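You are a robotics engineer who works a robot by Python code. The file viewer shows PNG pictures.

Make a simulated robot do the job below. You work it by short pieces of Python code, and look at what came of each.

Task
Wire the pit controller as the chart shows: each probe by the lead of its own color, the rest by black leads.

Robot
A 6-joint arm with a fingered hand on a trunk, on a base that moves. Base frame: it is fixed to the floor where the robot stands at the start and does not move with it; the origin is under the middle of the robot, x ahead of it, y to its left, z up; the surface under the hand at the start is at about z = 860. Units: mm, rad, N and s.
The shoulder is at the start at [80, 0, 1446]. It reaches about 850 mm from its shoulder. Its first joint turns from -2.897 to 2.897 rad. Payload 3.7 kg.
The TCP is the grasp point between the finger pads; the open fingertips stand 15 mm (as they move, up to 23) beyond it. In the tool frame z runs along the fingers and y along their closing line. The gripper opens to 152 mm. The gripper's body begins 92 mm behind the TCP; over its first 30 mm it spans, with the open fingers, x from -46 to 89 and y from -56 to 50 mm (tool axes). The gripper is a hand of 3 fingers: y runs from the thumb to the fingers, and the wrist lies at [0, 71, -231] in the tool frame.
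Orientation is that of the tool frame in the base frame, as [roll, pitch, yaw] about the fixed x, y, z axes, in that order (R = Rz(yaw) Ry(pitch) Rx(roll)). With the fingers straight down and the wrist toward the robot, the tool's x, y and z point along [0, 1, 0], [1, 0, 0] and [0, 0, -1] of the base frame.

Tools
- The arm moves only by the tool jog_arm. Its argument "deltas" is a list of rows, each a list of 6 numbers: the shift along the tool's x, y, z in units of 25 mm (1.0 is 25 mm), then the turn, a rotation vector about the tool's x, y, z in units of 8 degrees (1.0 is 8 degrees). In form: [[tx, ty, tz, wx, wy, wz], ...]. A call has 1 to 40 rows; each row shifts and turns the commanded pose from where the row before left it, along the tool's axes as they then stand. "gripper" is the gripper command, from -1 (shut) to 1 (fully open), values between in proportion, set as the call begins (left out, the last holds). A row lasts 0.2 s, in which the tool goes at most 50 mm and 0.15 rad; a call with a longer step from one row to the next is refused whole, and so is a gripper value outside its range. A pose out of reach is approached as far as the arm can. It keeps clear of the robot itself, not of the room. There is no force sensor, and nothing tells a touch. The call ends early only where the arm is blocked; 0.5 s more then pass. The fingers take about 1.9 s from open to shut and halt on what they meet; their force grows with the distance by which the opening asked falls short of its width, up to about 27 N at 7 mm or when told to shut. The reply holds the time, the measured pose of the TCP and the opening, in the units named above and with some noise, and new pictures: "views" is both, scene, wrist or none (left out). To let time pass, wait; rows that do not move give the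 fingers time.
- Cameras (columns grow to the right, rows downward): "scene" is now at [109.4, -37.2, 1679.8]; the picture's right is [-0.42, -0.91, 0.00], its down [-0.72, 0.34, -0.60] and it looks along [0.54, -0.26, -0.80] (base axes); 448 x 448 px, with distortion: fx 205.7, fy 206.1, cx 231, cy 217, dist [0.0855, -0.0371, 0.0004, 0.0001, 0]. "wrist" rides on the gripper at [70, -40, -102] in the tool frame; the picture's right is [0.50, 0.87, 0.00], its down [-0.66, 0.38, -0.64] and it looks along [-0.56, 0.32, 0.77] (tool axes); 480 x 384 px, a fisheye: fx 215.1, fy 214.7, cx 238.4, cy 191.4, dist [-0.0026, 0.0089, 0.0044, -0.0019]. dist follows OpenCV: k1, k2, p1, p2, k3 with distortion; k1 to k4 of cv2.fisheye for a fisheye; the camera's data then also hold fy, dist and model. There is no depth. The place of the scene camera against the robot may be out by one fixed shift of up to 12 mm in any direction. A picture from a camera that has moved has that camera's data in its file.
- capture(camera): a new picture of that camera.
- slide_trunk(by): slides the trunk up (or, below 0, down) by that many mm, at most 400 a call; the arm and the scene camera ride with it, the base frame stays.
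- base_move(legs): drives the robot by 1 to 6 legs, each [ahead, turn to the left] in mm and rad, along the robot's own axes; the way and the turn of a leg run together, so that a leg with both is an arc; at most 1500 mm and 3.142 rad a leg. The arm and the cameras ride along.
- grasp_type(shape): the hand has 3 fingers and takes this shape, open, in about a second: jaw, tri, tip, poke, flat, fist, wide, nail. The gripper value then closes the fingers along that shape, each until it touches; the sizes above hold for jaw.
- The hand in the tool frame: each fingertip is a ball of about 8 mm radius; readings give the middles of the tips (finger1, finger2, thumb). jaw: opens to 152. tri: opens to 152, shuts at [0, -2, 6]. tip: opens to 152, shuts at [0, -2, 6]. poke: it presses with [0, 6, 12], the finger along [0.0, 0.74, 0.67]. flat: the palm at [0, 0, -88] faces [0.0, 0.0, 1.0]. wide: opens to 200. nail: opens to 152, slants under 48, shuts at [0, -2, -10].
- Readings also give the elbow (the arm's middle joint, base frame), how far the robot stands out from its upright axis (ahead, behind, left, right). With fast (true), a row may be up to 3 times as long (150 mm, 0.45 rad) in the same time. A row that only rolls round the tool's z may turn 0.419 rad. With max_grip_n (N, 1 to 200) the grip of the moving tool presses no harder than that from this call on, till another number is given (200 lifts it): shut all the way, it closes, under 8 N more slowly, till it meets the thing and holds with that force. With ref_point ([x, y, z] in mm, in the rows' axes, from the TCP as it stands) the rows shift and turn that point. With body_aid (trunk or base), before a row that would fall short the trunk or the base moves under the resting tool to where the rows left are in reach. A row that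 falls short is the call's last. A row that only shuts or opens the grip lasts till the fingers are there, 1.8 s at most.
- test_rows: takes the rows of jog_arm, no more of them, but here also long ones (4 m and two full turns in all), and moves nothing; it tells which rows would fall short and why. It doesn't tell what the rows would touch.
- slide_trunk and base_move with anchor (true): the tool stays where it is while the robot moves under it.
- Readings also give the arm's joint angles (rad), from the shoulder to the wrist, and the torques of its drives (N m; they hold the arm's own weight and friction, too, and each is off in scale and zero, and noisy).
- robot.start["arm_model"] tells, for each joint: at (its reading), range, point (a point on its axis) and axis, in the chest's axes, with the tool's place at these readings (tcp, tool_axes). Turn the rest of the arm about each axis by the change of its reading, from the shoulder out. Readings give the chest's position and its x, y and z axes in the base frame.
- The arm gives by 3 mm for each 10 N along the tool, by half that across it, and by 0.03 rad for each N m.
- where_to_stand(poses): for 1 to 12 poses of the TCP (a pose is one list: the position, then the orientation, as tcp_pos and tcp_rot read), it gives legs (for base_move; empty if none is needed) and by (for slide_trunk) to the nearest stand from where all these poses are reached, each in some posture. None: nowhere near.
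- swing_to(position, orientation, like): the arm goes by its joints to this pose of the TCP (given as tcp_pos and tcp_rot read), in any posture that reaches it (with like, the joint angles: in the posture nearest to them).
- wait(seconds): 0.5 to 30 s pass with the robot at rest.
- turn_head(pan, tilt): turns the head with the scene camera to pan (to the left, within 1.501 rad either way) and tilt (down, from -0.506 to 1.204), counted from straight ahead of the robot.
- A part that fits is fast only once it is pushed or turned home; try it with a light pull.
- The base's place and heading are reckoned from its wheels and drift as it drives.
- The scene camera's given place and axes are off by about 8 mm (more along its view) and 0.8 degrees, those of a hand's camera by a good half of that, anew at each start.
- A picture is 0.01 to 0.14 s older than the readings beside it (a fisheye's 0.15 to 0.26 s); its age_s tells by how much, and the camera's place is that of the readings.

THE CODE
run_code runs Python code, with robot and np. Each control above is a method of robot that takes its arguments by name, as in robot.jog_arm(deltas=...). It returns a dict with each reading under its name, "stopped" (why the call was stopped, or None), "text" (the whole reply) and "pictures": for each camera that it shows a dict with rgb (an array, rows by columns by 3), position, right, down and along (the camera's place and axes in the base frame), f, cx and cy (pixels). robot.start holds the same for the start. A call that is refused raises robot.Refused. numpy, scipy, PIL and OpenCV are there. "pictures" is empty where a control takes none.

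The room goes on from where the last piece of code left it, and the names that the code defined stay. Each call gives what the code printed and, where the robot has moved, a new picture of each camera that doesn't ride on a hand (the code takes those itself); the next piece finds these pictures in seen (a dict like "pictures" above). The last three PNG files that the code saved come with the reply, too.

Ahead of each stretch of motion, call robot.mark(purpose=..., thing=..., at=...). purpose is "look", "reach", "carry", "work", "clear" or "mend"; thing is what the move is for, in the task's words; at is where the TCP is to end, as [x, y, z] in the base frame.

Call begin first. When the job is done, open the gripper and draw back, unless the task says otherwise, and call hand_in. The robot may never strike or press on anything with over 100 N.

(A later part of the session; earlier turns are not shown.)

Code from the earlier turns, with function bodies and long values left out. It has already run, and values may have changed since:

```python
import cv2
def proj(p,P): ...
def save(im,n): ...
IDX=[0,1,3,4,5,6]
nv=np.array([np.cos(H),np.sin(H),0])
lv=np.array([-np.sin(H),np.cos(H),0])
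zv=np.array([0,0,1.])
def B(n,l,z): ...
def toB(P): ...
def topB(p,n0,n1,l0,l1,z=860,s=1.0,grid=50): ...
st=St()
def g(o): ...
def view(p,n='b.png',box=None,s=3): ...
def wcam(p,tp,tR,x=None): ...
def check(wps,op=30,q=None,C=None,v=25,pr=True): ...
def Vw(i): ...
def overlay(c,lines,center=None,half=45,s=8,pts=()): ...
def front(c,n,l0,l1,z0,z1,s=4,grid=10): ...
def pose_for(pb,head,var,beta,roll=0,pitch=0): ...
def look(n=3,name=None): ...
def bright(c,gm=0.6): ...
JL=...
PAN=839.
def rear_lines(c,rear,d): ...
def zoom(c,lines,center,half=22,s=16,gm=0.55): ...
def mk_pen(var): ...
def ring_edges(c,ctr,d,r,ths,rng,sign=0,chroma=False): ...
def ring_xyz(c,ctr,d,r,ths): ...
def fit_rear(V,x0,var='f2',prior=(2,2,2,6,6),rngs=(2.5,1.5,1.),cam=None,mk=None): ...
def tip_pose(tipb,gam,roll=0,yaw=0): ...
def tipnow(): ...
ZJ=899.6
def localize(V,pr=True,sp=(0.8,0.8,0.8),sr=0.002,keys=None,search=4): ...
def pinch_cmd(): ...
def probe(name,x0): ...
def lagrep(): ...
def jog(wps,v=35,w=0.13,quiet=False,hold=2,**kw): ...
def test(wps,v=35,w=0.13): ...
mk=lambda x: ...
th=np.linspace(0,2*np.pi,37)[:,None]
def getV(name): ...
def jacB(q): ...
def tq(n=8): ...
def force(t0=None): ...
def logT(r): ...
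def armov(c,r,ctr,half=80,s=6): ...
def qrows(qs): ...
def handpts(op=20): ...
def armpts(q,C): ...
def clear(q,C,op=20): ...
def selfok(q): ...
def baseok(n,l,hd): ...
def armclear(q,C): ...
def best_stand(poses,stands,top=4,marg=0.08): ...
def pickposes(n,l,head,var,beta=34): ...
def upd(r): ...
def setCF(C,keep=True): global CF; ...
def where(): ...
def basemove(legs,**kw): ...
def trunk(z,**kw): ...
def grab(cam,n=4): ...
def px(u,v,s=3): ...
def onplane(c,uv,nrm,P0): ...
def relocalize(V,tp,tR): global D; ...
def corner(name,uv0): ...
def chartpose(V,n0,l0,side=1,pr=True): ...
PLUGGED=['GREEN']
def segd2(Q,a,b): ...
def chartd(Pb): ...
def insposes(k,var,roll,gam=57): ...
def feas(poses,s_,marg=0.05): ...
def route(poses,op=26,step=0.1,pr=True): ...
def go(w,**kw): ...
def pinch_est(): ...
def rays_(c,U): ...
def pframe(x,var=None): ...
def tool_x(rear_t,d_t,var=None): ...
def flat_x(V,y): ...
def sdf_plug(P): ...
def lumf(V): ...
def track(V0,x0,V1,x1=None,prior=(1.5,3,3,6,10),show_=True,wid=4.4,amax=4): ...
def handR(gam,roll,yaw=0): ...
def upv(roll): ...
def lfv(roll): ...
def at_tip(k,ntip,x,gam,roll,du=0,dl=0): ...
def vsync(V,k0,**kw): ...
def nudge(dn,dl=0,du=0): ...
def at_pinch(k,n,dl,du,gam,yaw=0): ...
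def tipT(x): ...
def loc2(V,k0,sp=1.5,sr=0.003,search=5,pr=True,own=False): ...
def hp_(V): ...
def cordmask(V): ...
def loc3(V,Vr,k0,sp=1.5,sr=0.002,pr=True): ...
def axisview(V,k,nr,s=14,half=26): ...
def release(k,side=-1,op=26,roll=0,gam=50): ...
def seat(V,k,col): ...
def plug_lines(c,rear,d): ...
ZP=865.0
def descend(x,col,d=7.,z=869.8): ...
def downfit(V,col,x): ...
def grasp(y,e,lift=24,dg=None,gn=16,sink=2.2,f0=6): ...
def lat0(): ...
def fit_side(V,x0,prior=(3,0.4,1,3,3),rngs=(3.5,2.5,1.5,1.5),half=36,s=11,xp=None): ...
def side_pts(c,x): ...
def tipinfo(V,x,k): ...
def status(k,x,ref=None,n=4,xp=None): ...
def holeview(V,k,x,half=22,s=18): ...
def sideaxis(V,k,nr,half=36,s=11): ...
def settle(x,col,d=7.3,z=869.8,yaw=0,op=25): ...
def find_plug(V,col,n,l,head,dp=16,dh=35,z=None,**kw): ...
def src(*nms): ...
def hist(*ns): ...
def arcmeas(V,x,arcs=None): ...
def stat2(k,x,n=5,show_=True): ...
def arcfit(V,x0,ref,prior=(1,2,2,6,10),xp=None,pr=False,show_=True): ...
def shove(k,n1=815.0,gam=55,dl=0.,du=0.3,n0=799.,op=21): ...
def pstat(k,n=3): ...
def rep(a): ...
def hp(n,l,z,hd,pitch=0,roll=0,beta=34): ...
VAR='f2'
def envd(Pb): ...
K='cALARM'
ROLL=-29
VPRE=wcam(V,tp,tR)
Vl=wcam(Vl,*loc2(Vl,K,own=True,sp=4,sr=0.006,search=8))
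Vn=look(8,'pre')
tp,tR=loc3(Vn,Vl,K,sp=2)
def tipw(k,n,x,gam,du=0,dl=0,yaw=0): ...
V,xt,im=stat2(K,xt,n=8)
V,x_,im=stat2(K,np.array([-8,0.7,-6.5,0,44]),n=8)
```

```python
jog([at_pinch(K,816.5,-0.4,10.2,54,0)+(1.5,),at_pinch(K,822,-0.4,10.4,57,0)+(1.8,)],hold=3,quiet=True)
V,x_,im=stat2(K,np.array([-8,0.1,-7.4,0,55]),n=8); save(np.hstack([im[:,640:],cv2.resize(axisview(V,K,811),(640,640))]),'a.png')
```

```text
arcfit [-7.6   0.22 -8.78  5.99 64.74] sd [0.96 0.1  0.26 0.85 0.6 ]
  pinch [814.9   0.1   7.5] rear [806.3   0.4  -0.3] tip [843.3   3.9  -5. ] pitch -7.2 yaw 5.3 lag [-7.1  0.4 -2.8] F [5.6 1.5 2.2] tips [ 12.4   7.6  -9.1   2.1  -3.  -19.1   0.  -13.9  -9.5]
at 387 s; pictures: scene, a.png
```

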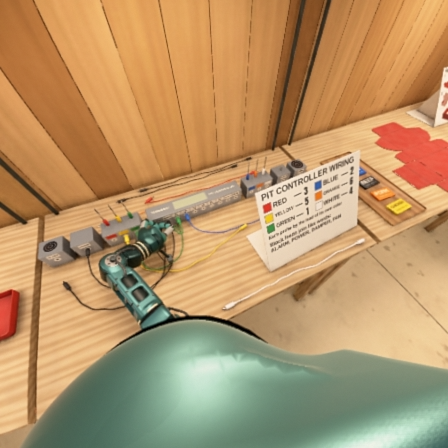

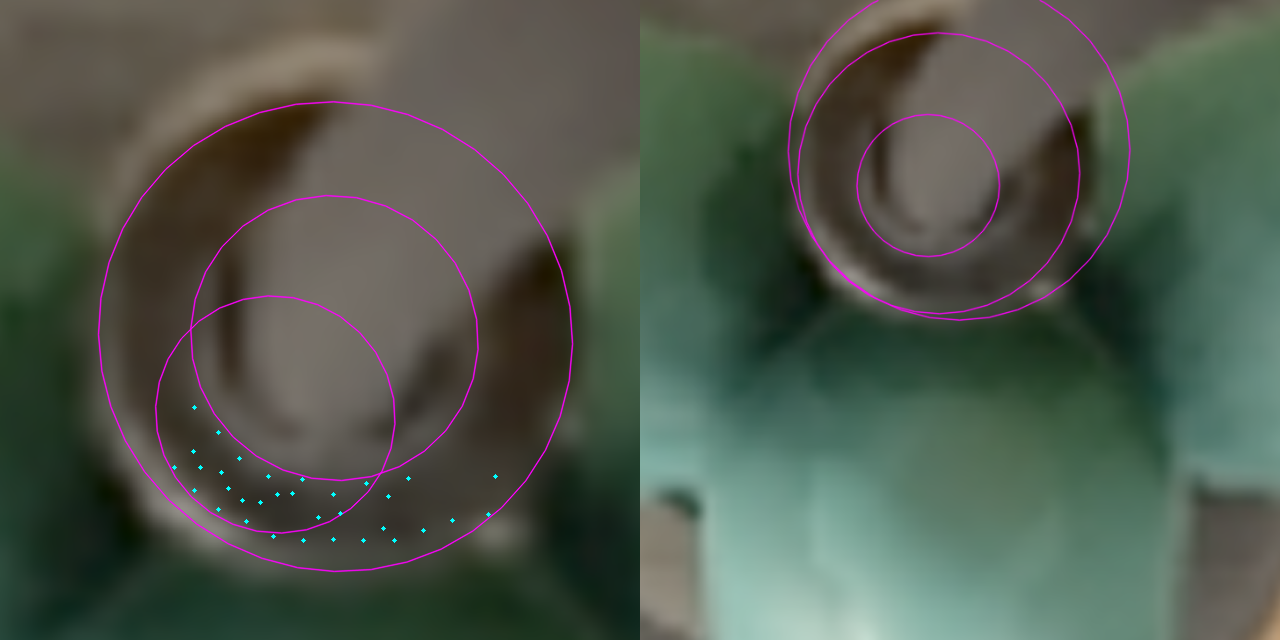

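```python
jog([at_pinch(K,827,-0.4,10.0,58.5,0)+(1.8,)],hold=3,quiet=True,max_grip_n=24)
V=pstat(K,8); save(np.hstack([axisview(V,K,811,s=12,half=32),axisview(V,K,806,s=12,half=32)]),'a.png')
```

```text
pinch [819.9  -0.4   7. ] lag [-7.1 -0.1 -2.8] F [10.5  1.   1. ] tips [ 13.    8.2  -7.9   6.7  -4.3 -21.7   0.2 -13.9  -8.1]
at 388 s; pictures: scene, a.png
```

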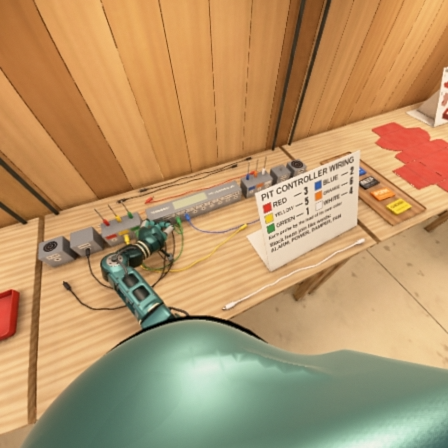

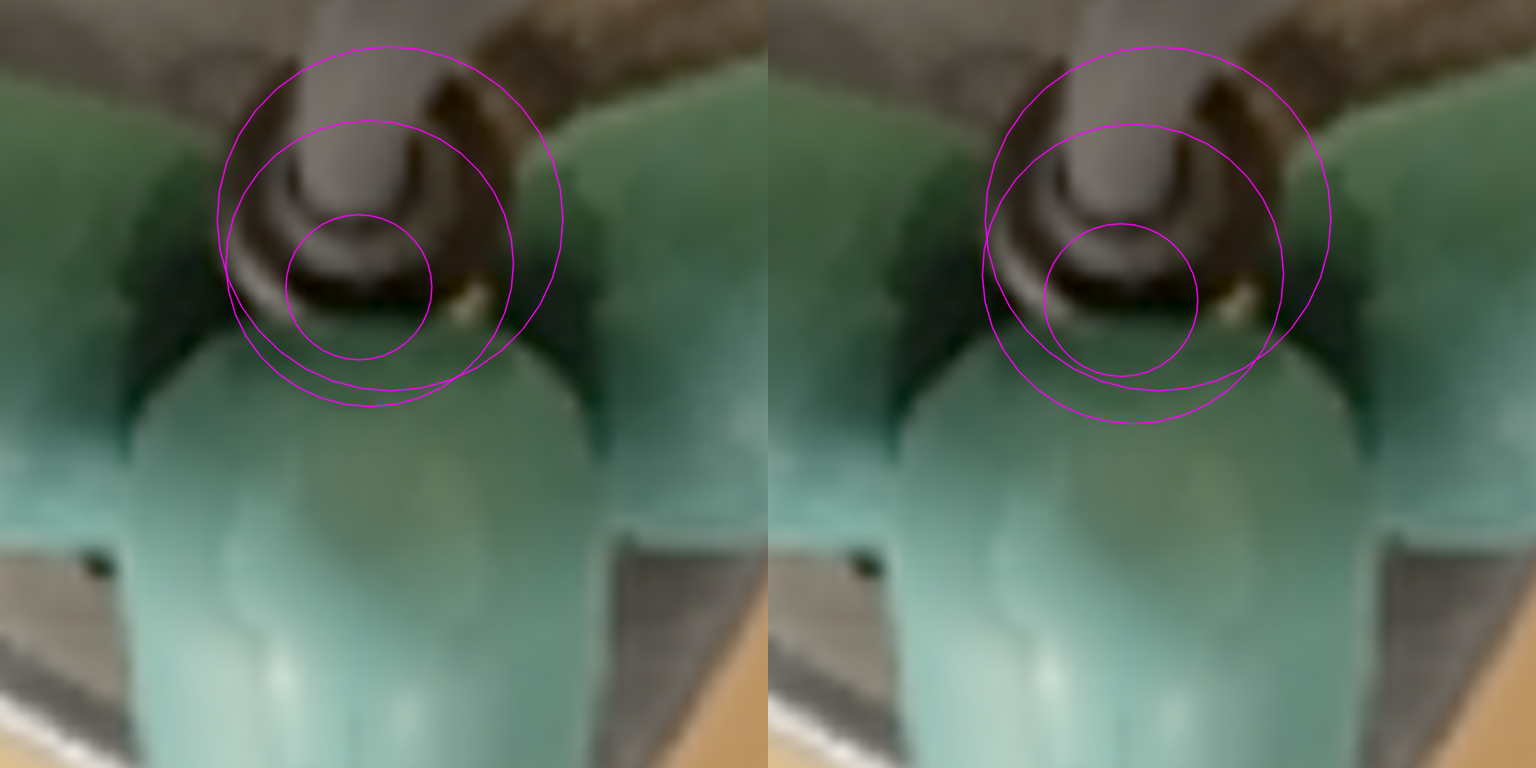

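```python
def release(k,side=-1,op=26,roll=0,gam=50,hd=None):
    lag=st.lag; tgt=pose_for((790,JL[k]+side*38,950),-side*10 if hd is None else hd,VAR,gam,roll)
    robot.mark(purpose='clear',thing='plug in the %s jack'%k.lstrip('cj'),at=list(map(float,tgt[0])))
    jog([(nudge(lag[0]-0.3,0,lag[2]*0.5),st.cR,8)],hold=0,quiet=True)
    w=[(st.cp,st.cR),(nudge(-0.5),st.cR),(nudge(-4,0,1.5),st.cR,6),(nudge(-14,0,18),st.cR,10),tgt+(24,)]
    check(w,op=op); go(w,hold=3,gripper=g(op)); return look(5,'seat '+k)
V=release(K,side=1,roll=-8,gam=45); PLUGGED.append(K); save(seat(V,K,'black'),'z.png'); view(V,'w.png',s=2)
S=grab('scene',6); save(topB(S,560,1120,-300,400,z=865,s=2),'t.png')
```

```text
ik err 0.0001 margins [2.44 1.43 1.   1.63 0.06 2.36] maxstep 0.09 qend [-0.4   0.44  0.    1.56 -0.89 -1.94 -0.64] {'table': 5, 'wall': 258, 'boxes': -4, 'probes': 50, 'chart': 268, 'plugs': 4}
test(9 rows): every row is in reach
t 391.8 pinch [789.2 -30.6 949.3] fk-cmd [-0.8  0.8 -0.7] [ 0.07 -0.02 -0.19] open 28.1 rho [21.9 22.2 21. ] z [ -9.8 -10.   -9.9] tipz [943.9 969.8 949.5] 
   q [-0.398, 0.443, 0.0, 1.562, -0.892, -1.948, -0.635] tq [-0.08, 12.52, -0.67, 4.03, -0.73, 0.61, -0.05]
loc2 [ 0.23  0.27 -0.07] [ 0.05 -0.02 -0.02] [('RED', [-0.0, 0.0]), ('j4', [0.0, -0.0]), ('j5', [0.0, -0.0]), ('j6', [-0.1, -0.0])]
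seat cALARM rear [810.5 -70.4 898. ] sd [0.6 0.5 0.5] med 0.24
at 392 s; pictures: scene, z.png, w.png, t.png
```

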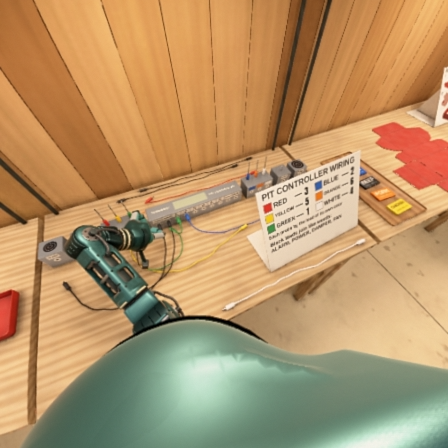

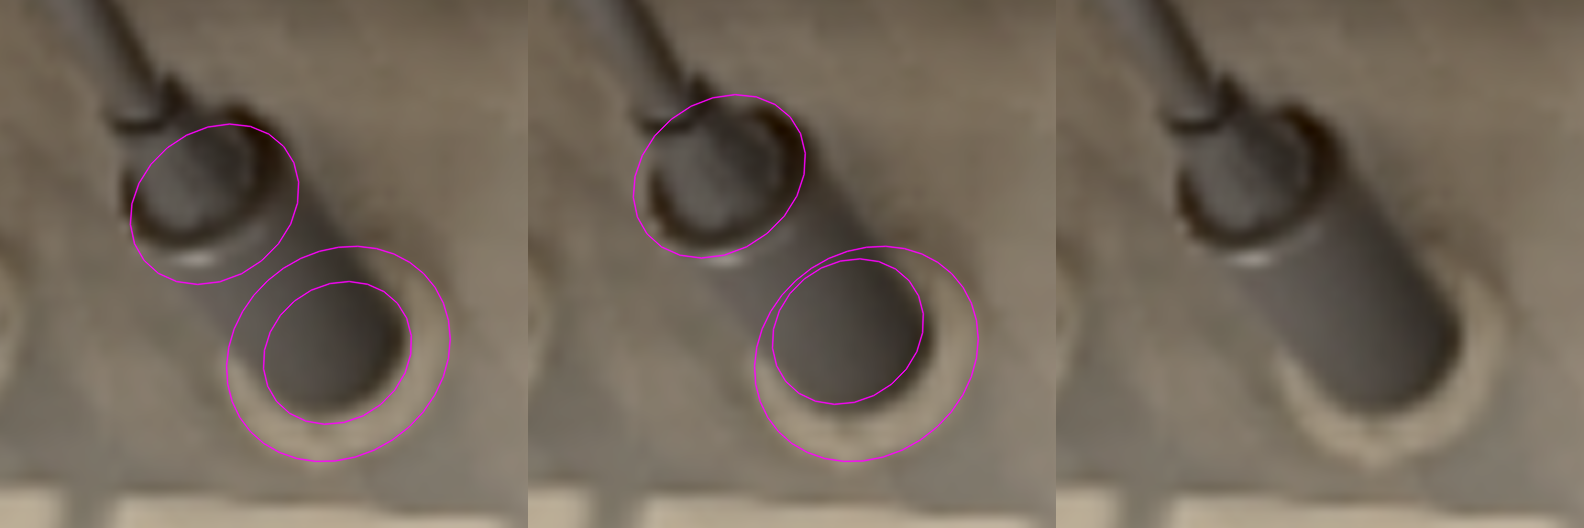

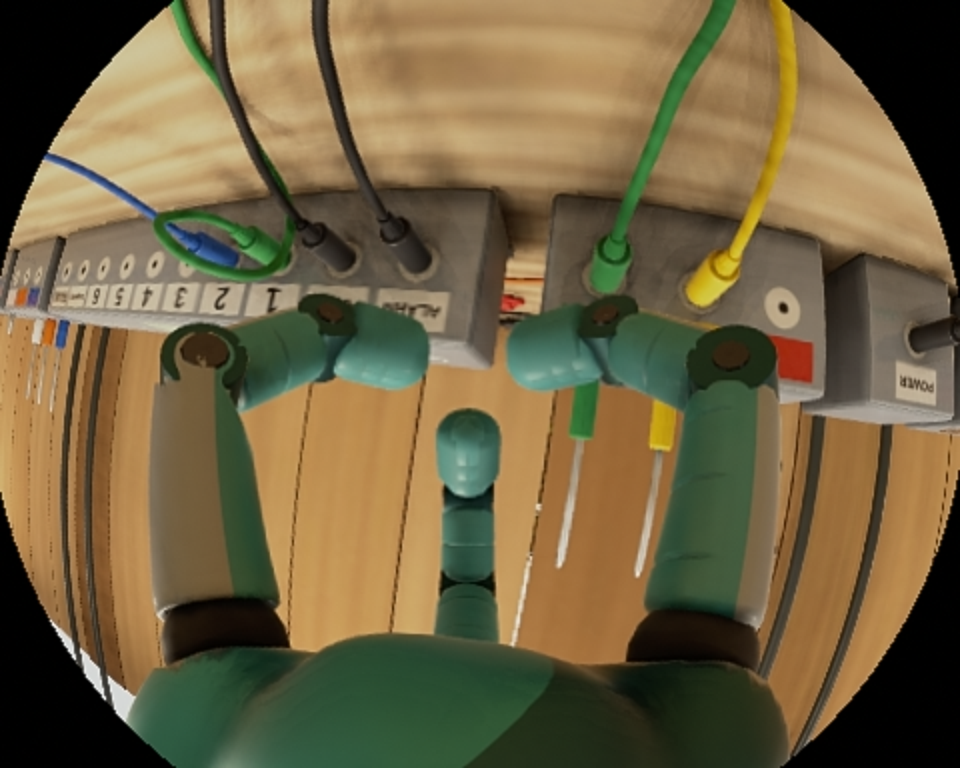

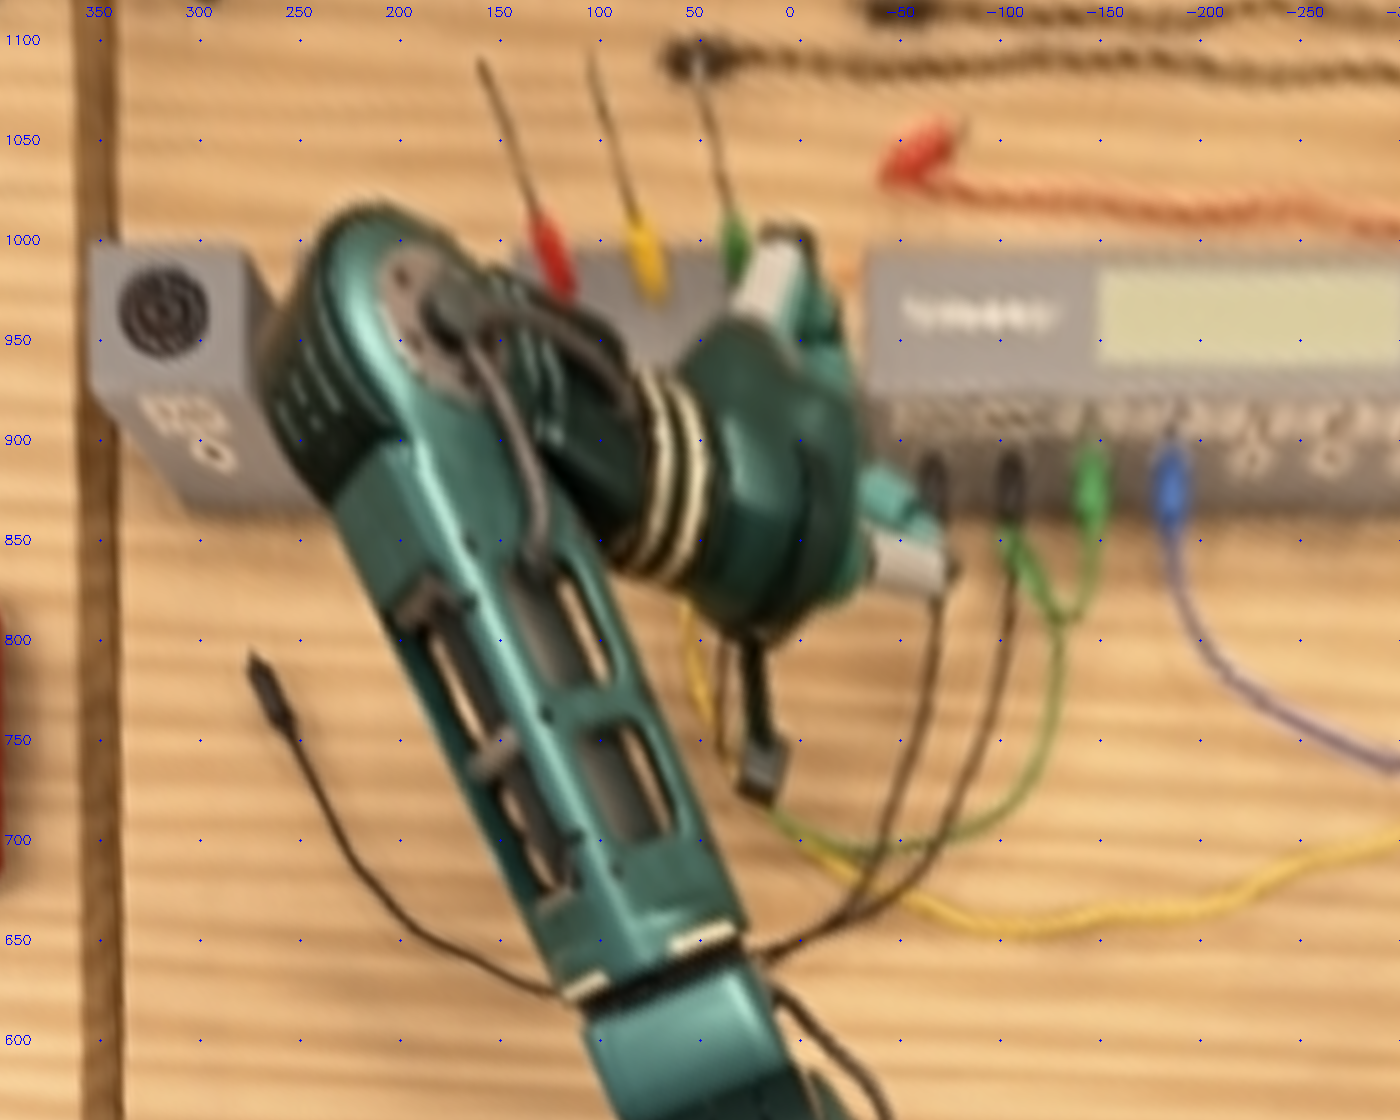

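```python
V=look(12,'seat '+K); tp,tR=loc2(V,K,sp=2.5); c=wcam(V,tp,tR)
def seatrow(c,ks,half=18,s=11,gm=0.6):
    out=[]
    for k in ks:
        u=proj(c,B(826,JL[k],ZJ)); rg=B(PAN,JL[k],ZJ)+9.2*(np.cos(th)*lv+np.sin(th)*zv)
        out.append(np.vstack([overlay(bright(c,gm),plug_lines(c,B(811,JL[k],ZJ),nv)[:2]+[rg],center=u,half=half,s=s),overlay(bright(c,gm),[np.array([rg[0],rg[0]])],center=u,half=half,s=s)]))
    return np.hstack(out)
save(seatrow(c,['cALARM','cPOWER','GREEN','YELLOW'],half=20,s=11),'z.png')
```

```text
loc2 [ 0.23  0.27 -0.07] [ 0.05 -0.02 -0.02] [('RED', [-0.0, 0.0]), ('j4', [0.0, -0.0]), ('j5', [0.0, -0.0]), ('j6', [-0.1, -0.0])]
at 392 s; pictures: z.png
```

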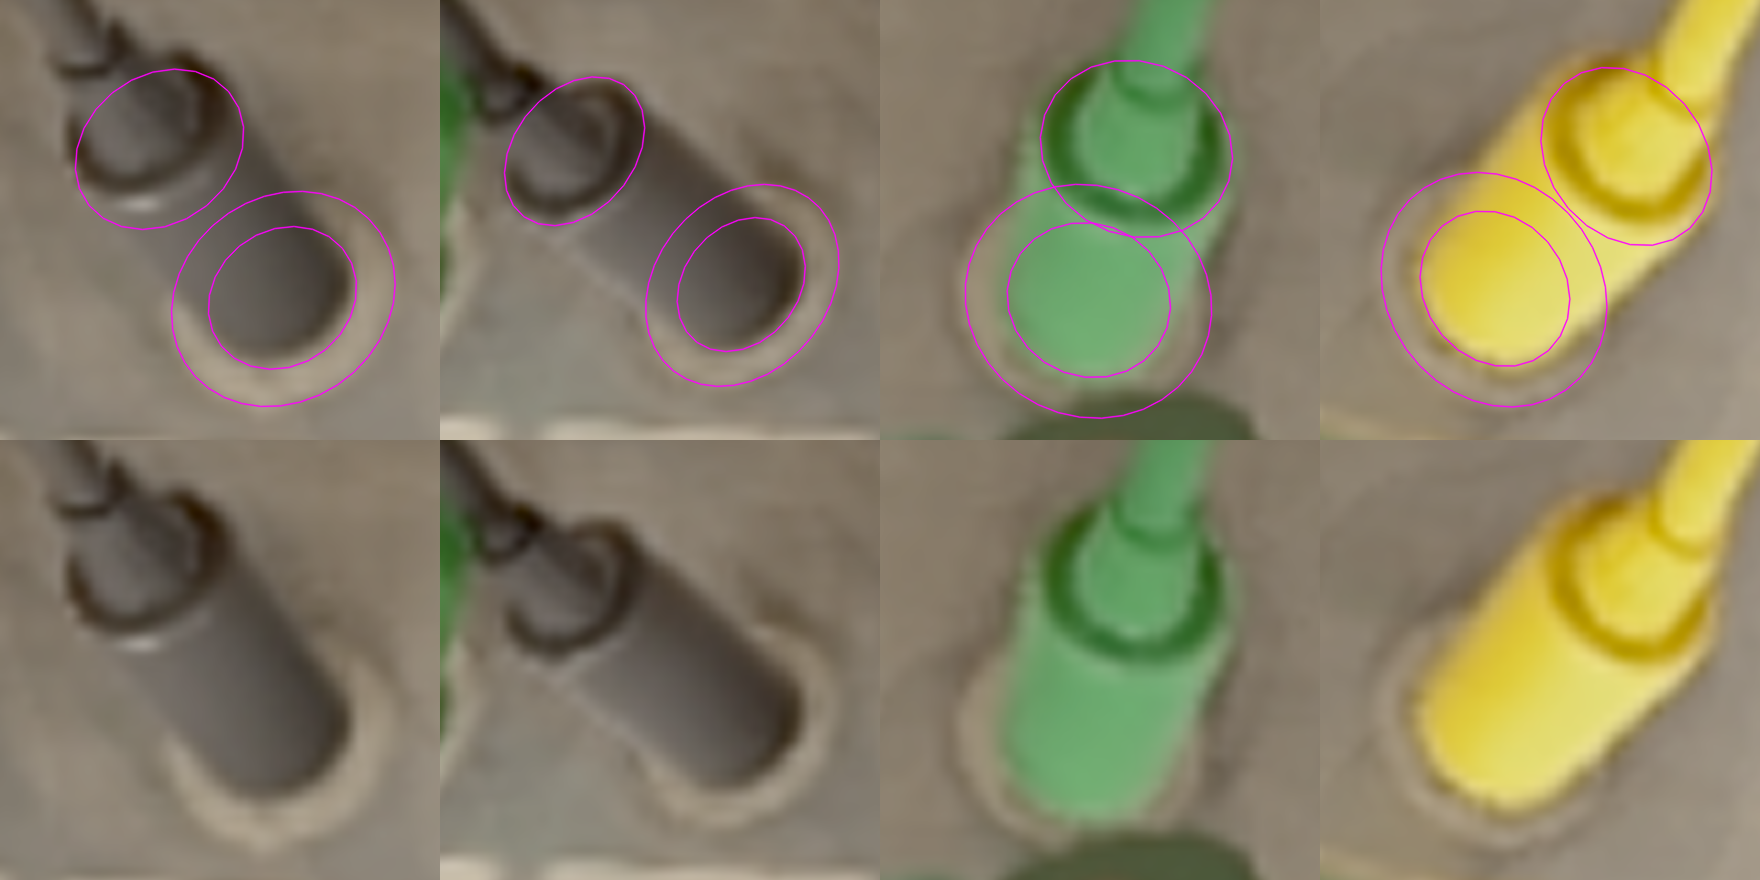

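```python
relocalize(V,tp,tR); st.cp,st.cR=tp.copy(),tR.copy(); VSEAT=c
w2=at_pinch(K,800,0,0.5,55)
robot.mark(purpose='mend',thing='black plug, not yet flush in the ALARM jack of the controller',at=list(map(float,w2[0])))
w=[at_pinch(K,796,0,22,52)+(22,),w2+(8,)]
check(w,op=21); go(w,hold=3,gripper=g(21))
V=pstat(K,6); save(axisview(V,K,808,s=12,half=32),'a.png')
```

```text
base [ 202.9  -85.5 1340. ] hd -0.5
ik err 0.0001 margins [2.43 1.43 1.02 1.65 0.13 2.35] maxstep 0.1 qend [-0.4   0.27  0.    1.39 -1.21 -1.51 -0.53] {'table': 2, 'wall': 276, 'boxes': 9, 'probes': 60, 'chart': 259, 'plugs': 5}
test(6 rows): every row is in reach
t 393.7 pinch [801.3 -69.9 900. ] fk-cmd [ 1.3 -0.6 -0.1] [-0.31 -0.14  0.1 ] open 20.3 rho [18.  18.6 19.1] z [-10.2 -10.7 -10.3] tipz [890.6 918.5 906.3] 
   q [-0.398, 0.276, 0.0, 1.386, -1.216, -1.503, -0.527] tq [-0.21, 10.21, -0.72, 4.74, -0.89, 0.21, 0.03]
  pinch [800.8   0.2  -1.2] lag [ 0.8  0.1 -1.3] F [-3.7 -0.2  0.6] tips [ 16.1   8.1 -10.2 -16.    9.4 -10.7   0.1 -19.1 -10.3]
at 394 s; pictures: scene, a.png
```

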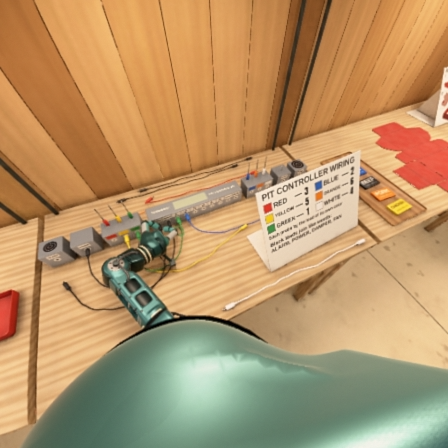

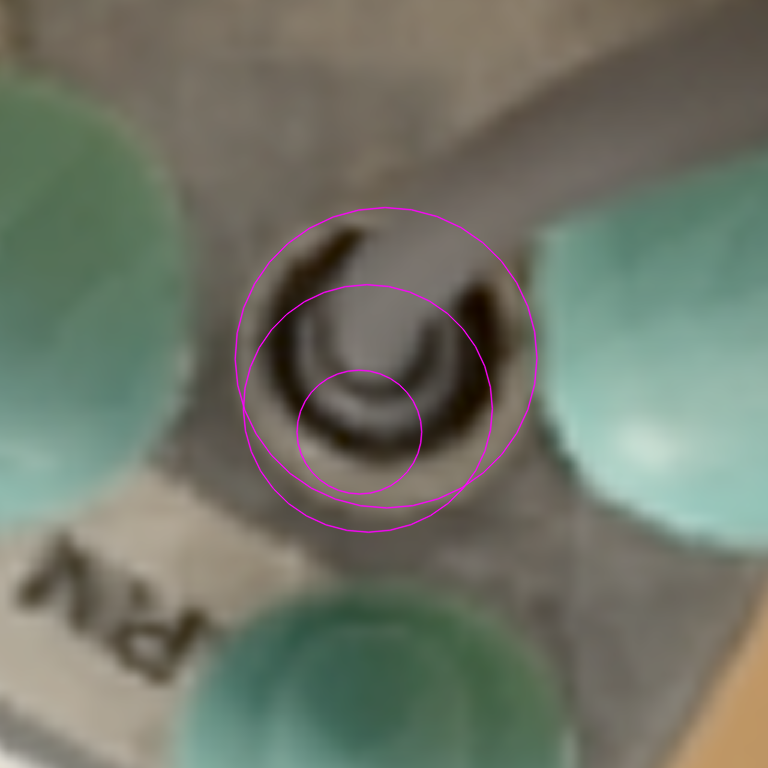

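```python
robot.mark(purpose='work',thing='black plug home in the ALARM jack of the controller',at=list(map(float,nudge(5))))
jog([(nudge(-0.5,0.6,-1.5),st.cR),(nudge(-0.5,0.6,-1.5),st.cR),(nudge(-0.5,0.6,-1.5),st.cR)],hold=0,gripper=g(3.5),max_grip_n=26,quiet=True)
jog([(nudge(4,-0.7,4.2),st.cR,2),(nudge(13,-0.7,4.4),st.cR,3)],hold=2,quiet=True)
V=pstat(K,6); save(axisview(V,K,811,s=12,half=32),'a.png')
```

```text
pinch [800.6  -0.6   0.7] lag [-11.9  -0.6  -2.5] F [16.4 -0.1  2. ] tips [ 10.2   6.2 -10.9  -4.7   2.5 -12.8  -0.4 -11.  -10.3]
at 397 s; pictures: scene, a.png
```

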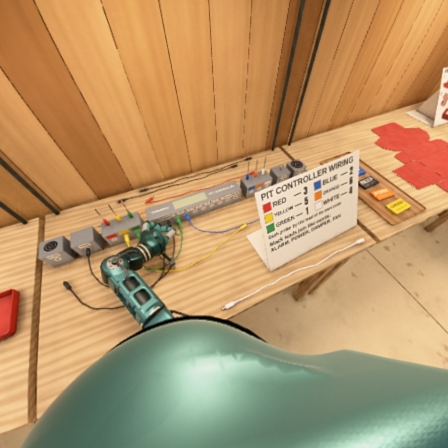

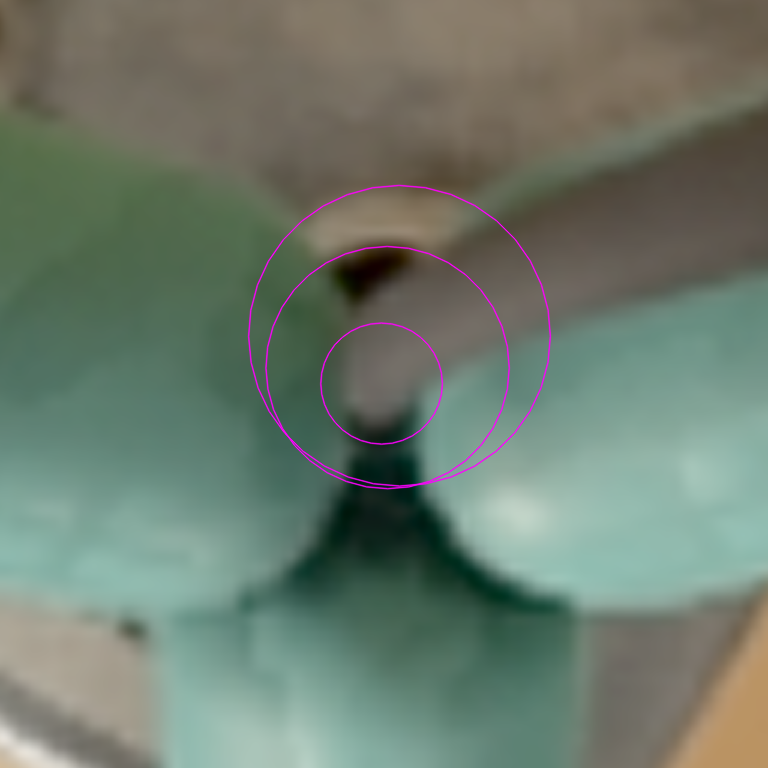

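```python
jog([(nudge(5,0.3,0),st.cR,2.5)],hold=2,quiet=True)
V=pstat(K,6); save(axisview(V,K,811,s=12,half=32),'a.png')
```

```text
pinch [801.3  -0.6   0.4] lag [-16.2  -0.9  -2.8] F [25.1 -0.6  1.6] tips [ 10.2   6.2 -10.9  -4.6   3.4 -14.2  -0.4 -11.  -10.3]
at 398 s; pictures: scene, a.png
```

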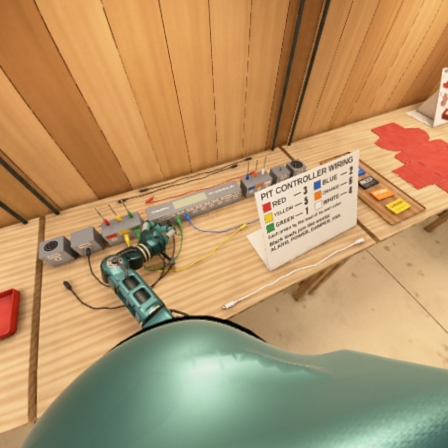

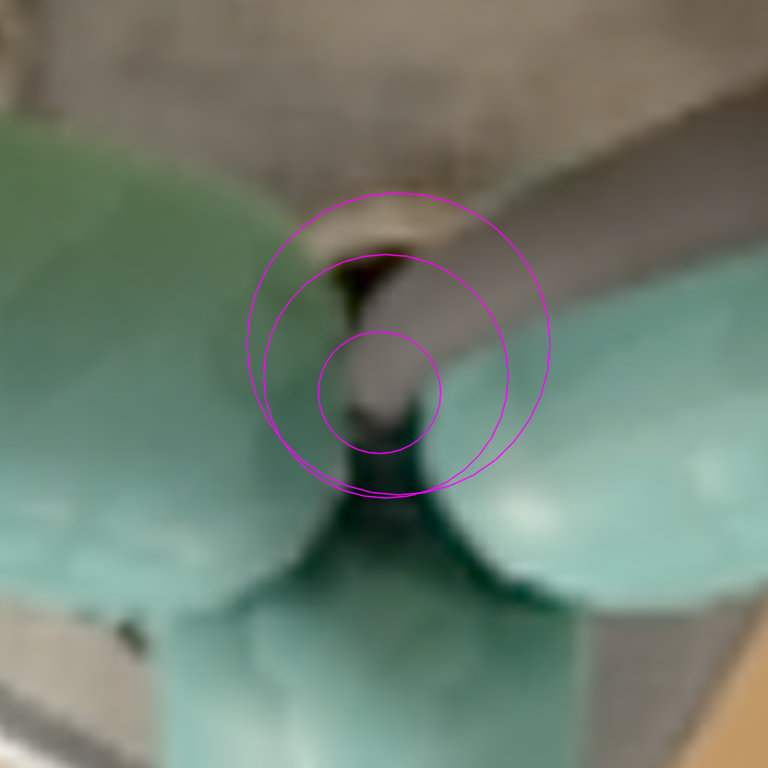

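```python
V=release(K,side=1,roll=-8,gam=45); tp,tR=loc2(V,K,sp=2.5); c=wcam(V,tp,tR)
save(seatrow(c,['cALARM','cPOWER'],half=20,s=11),'z.png')
```

```text
ik err 0.0001 margins [2.43 1.4  1.   1.65 0.06 2.35] maxstep 0.08 qend [-0.39  0.44  0.    1.57 -0.89 -1.94 -0.64] {'table': 1, 'wall': 274, 'boxes': 8, 'probes': 59, 'chart': 259, 'plugs': 5}
test(9 rows): every row is in reach
t 401.8 pinch [791.3 -32.3 950.7] fk-cmd [ 1.3 -0.8  0.7] [-0.27  0.16 -0.03] open 25.8 rho [21.3 20.2 21.5] z [-10.2  -9.9  -9.1] tipz [945.5 969.6 950.5] 
   q [-0.394, 0.447, 0.0, 1.559, -0.897, -1.944, -0.646] tq [-0.47, 12.57, -0.72, 4.5, -0.71, 0.41, -0.03]
loc2 [-0.06  0.2  -1.2 ] [ 0.04 -0.01 -0.02] [('RED', [-0.0, 0.0]), ('j3', [0.0, 0.0]), ('j4', [-0.0, -0.0]), ('j5', [-0.0, -0.0]), ('j6', [-0.0, 0.0])]
at 402 s; pictures: scene, z.png
```

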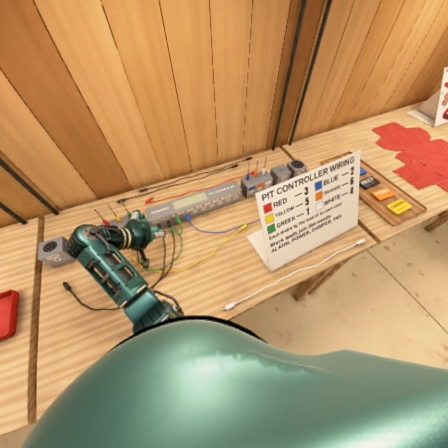

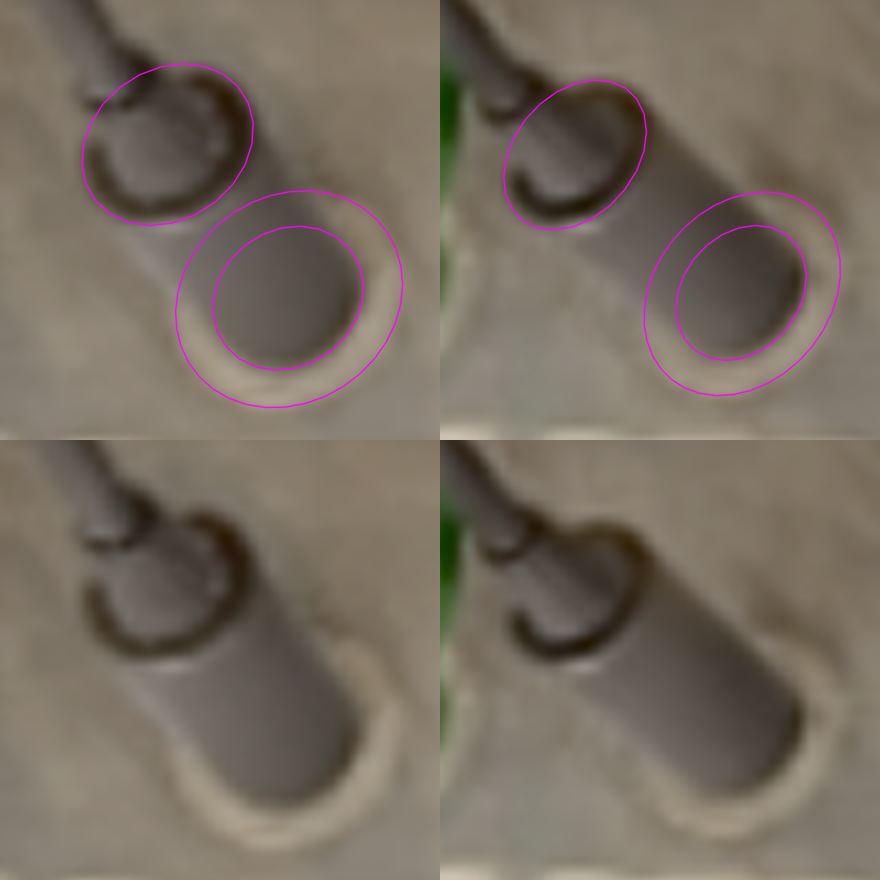

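```python
VAR='f1'; TIPL=37.5; ROLL=0
def side_off(n,l,hd,off=20,fw=5):
    h=np.radians(hd); return n+off*np.sin(h)+fw*np.cos(h), l-off*np.cos(h)+fw*np.sin(h)
pre=hp(*side_off(738,250,28,16),908,28)
w,cl=route([hp(755,120,965,15),pre])
robot.mark(purpose='reach',thing='loose plug of the black ALARM lead',at=list(map(float,pre[0])))
if min(cl.values())>8 and go(w,hold=3):
    V=look(5,'k1R'); x=find_plug(V,'black',738,250,28,dp=16,dh=20,z=ZP); view(V,'w.png',s=2)
```

```text
rows 22 qend [-0.51  0.58  0.    1.28  0.59 -1.64  0.99] {'table': 36, 'wall': 267, 'boxes': 23, 'probes': 43, 'chart': 302, 'plugs': 21} selfok True
test(22 rows): every row is in reach
t 406.9 pinch [751.1 238.5 906. ] fk-cmd [ 1.2  0.2 -2.1] [-0.39 -0.11 -0.16] open 25.8 rho [21.3 20.2 21.5] z [-10.2  -9.9  -9.1] tipz [921.9 904.2 902.7] 
   q [-0.513, 0.581, 0.0, 1.271, 0.581, -1.635, 0.986] tq [0.04, 13.81, -0.59, 5.17, 0.6, 0.43, -0.19]
coarse [  0.52 737.   253.5   16.  ]
plug black rear n,l,head,z [736.6 249.9  24.3 865. ] sd [0.31 0.55 1.75 0.01] med 0.10 [16]
at 407 s; pictures: scene, fit.png, w.png
```

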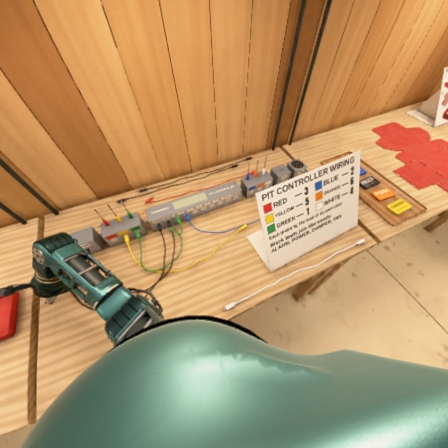

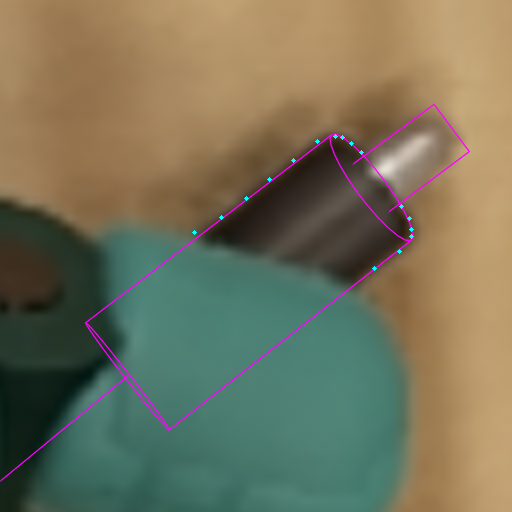

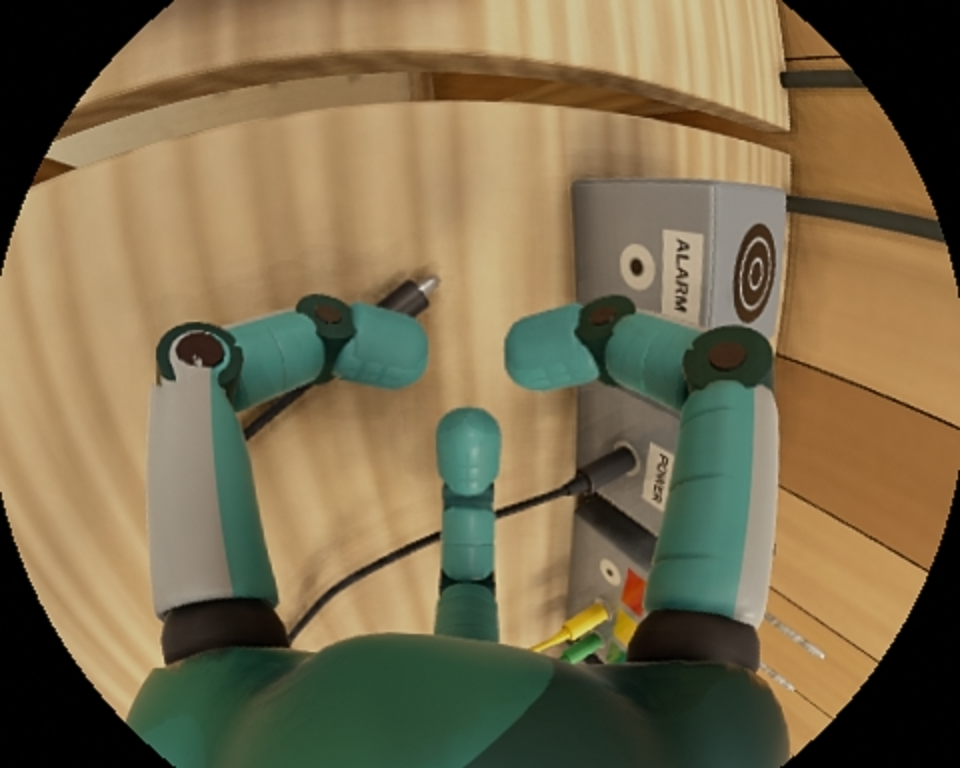

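```python
VREF=wcam(V,*loc2(V,'ALARM',own=True,sp=2.5))
Vd,y,e=descend(x,'black',d=7.3); view(Vd,'w.png',s=2)
if np.abs(e-[7.3,0]).max()<3 and abs(y[2]-x[2])<5:
    V=grasp(y,e,dg=7.3,sink=2.0); WPIN=0.7
    xt,im=fit_side(V,[-5,lat0(),-5.5,0,36],xp=[-5,lat0(),-5,0,36.5],half=44,s=10); save(im,'fit2.png')
```

```text
loc2 [ 0.85 -0.17 -0.7 ] [-0.01  0.01  0.03] [('ALARM', [-0.0, 0.0]), ('RED', [0.1, -0.0])]
ik err 0.0000 margins [2.31 1.59 1.14 2.29 0.43 1.97] maxstep 0.06 qend [-0.56  0.56  0.    1.17  0.56 -1.47  1.01] {'table': -2, 'wall': 313, 'boxes': 49, 'probes': 157, 'chart': 352, 'plugs': 49}
t 408.8 pinch [743.9 252.7 872.3] fk-cmd [ 0.6 -0.1  2.5] [ 0.04 -0.    0.36] open 25.6 rho [21.3 20.2 20.9] z [-10.2  -9.9 -10.4] tipz [888.2 870.3 870.9] 
   q [-0.553, 0.562, 0.0, 1.175, 0.567, -1.484, 1.002] tq [-0.38, 12.37, -0.54, 3.55, 0.31, 0.31, -0.03]
plug black rear n,l,head,z [737.3 250.   26.9 865.7] sd [0.18 0.26 0.93 0.01] med 0.17 [21]
pinch ahead of rear 7.2, left -0.5
closed 11.7 [  9.6   5.2 -11.9 -13.3   7.3 -10.6   0.2 -13.6 -10. ] [743.9 252.7 871.1]
lifted 11.8
t 412.4 pinch [742.7 252.4 895.5] fk-cmd [-0.4 -1.1  1.7] [-0.12 -0.05  0.28] open 9.9 rho [ 8.4 15.2 13.3] z [-12.9 -10.6 -10.2] tipz [906.5 895.6 895.8] 
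   q [-0.548, 0.571, 0.0, 1.248, 0.572, -1.576, 1.012] tq [-0.38, 14.17, -0.61, 5.33, 0.45, 0.48, -0.16]
side fit [-5.92 -0.99 -3.9   3.58 40.57] n 26 med 0.23
at 414 s; pictures: scene, fit.png, w.png, fit2.png
```

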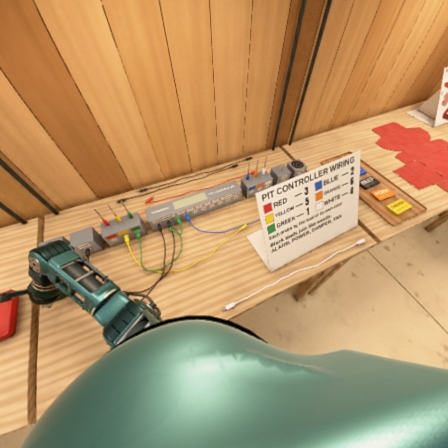

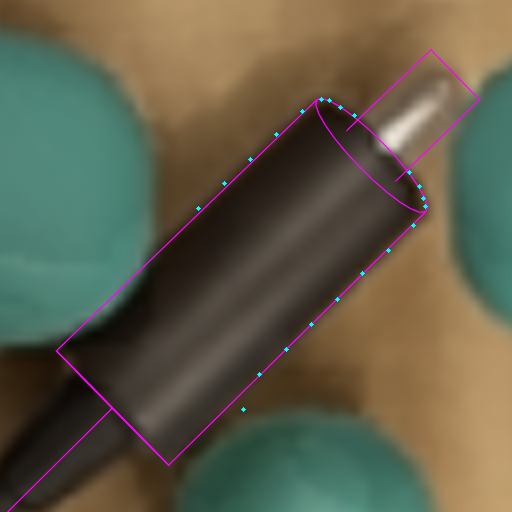

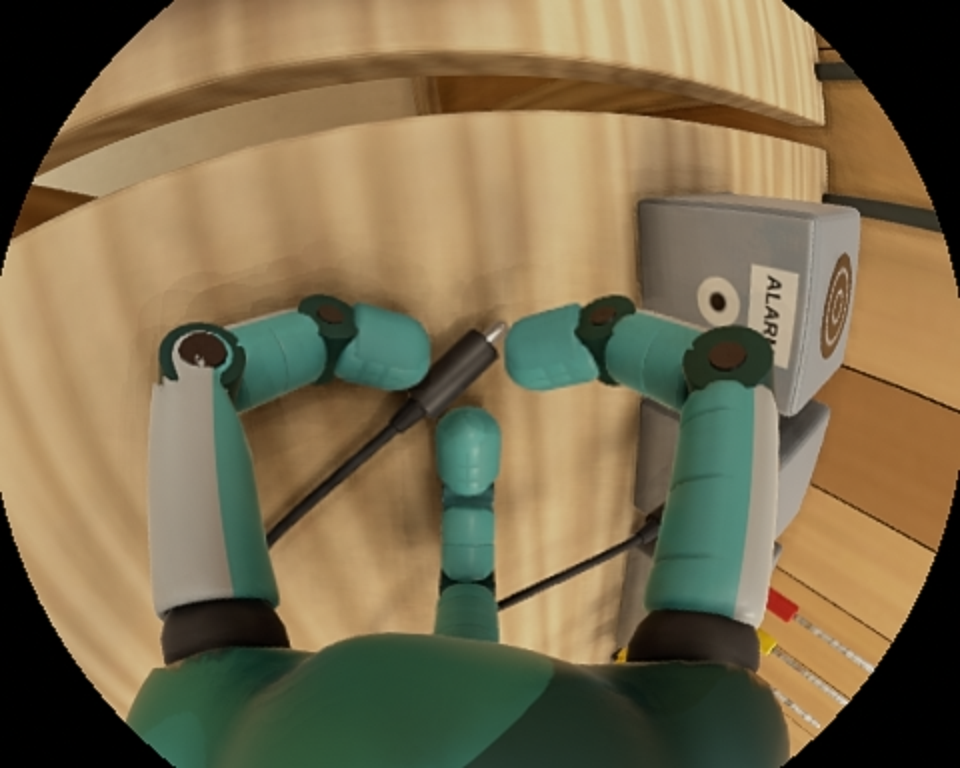

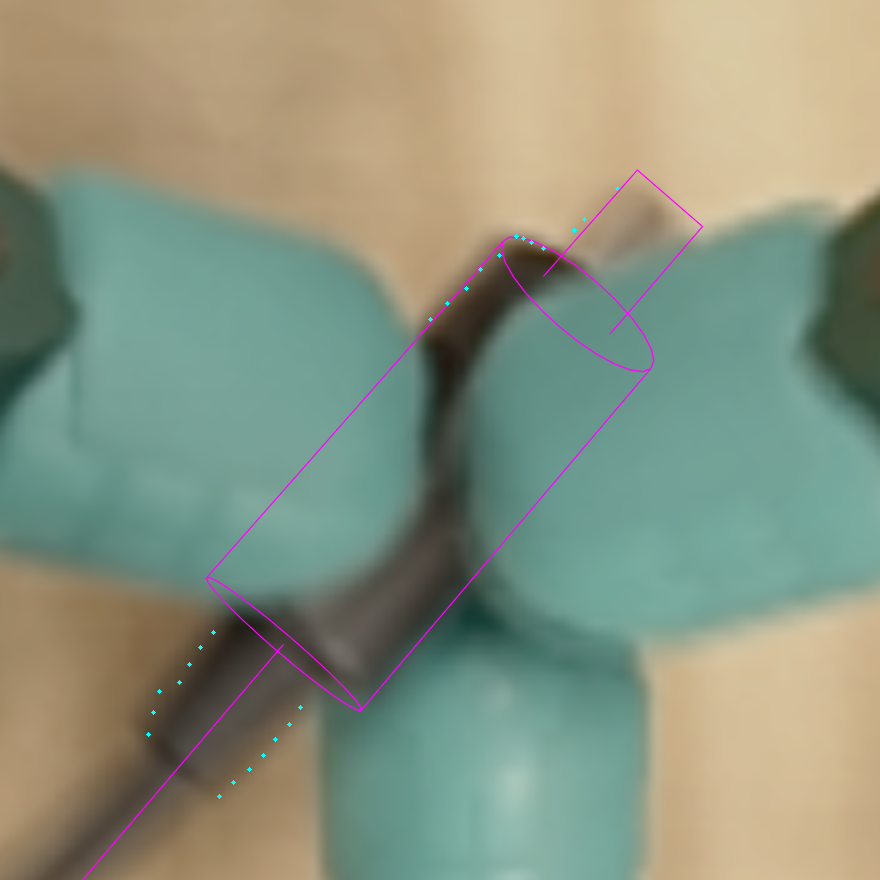

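```python
K='ALARM'; ROLL=0; XP=np.array([-5.8,lat0(),-4.0,2.5,41.5]); print(lat0())
xt=np.array([-5.8,-0.95,-4.0,2.8,41.7])
tg=at_tip(K,830,xt,47,ROLL)
w,cl=route([hp(770,260,906,8,0,0,42),tg],op=10); w=[(p,R,30) for p,R,_ in w]
robot.mark(purpose='carry',thing='black plug to the ALARM box jack',at=list(map(float,tg[0])))
go(w,hold=3)
V=look(6,'pre'); tp,tR=vsync(V,K,own=True,sp=2.5); VPRE=wcam(V,tp,tR); T0q=np.array(st.r['joint torques'])[IDX]; WPIN=0
V,x_,im=status(K,xt,None,n=6); x_,im=fit_side(V,xt,prior=(3,0.4,1,2,4),rngs=(3,2,1.5,1.5),xp=XP); tipinfo(V,x_,K)
save(im,'a.png'); save(holeview(V,K,x_),'b.png')
```

```text
-0.7519237886466832
rows 6 qend [-0.67  0.59  0.    1.15  0.23 -1.06  1.46] {'table': 26, 'wall': 276, 'boxes': 9, 'probes': 162, 'chart': 358, 'plugs': 47} selfok True
test(6 rows): every row is in reach
t 416.2 pinch [796.9 262.8 901. ] fk-cmd [-1.2 -1.5  0.4] [ 0.26 -0.25  0.3 ] open 10.5 rho [ 9.8 15.2 12.6] z [-10.9 -10.6 -11.6] tipz [913.9 900.7 902.5] 
   q [-0.668, 0.574, 0.0, 1.164, 0.237, -1.059, 1.454] tq [-0.11, 14.22, -1.16, 5.31, 0.09, 0.87, -0.19]
loc2 [0.35 0.08 0.19] [-0. -0.  0.] [('ALARM', [0.0, -0.0])]
base [ 203.3  -85.5 1340. ] hd -0.5
  pinch [797.2  -0.8   1.6] tip [829.1  -1.3   0.6] pitch 5.5 yaw 0.3 lag [ 0. -0. -0.] F [0. 0. 0.] tips [  8.5   4.9 -10.9 -13.3   7.3 -10.6  -0.2 -12.6 -11.6]
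side fit [-5.75 -1.06 -3.37  4.13 45.01] n 23 med 0.17
tip [829.04  -0.55  -0.57] sight [ 0.45 -0.5  -0.74] dir [1.6 2.2]
at 416 s; pictures: scene, a.png, b.png
```

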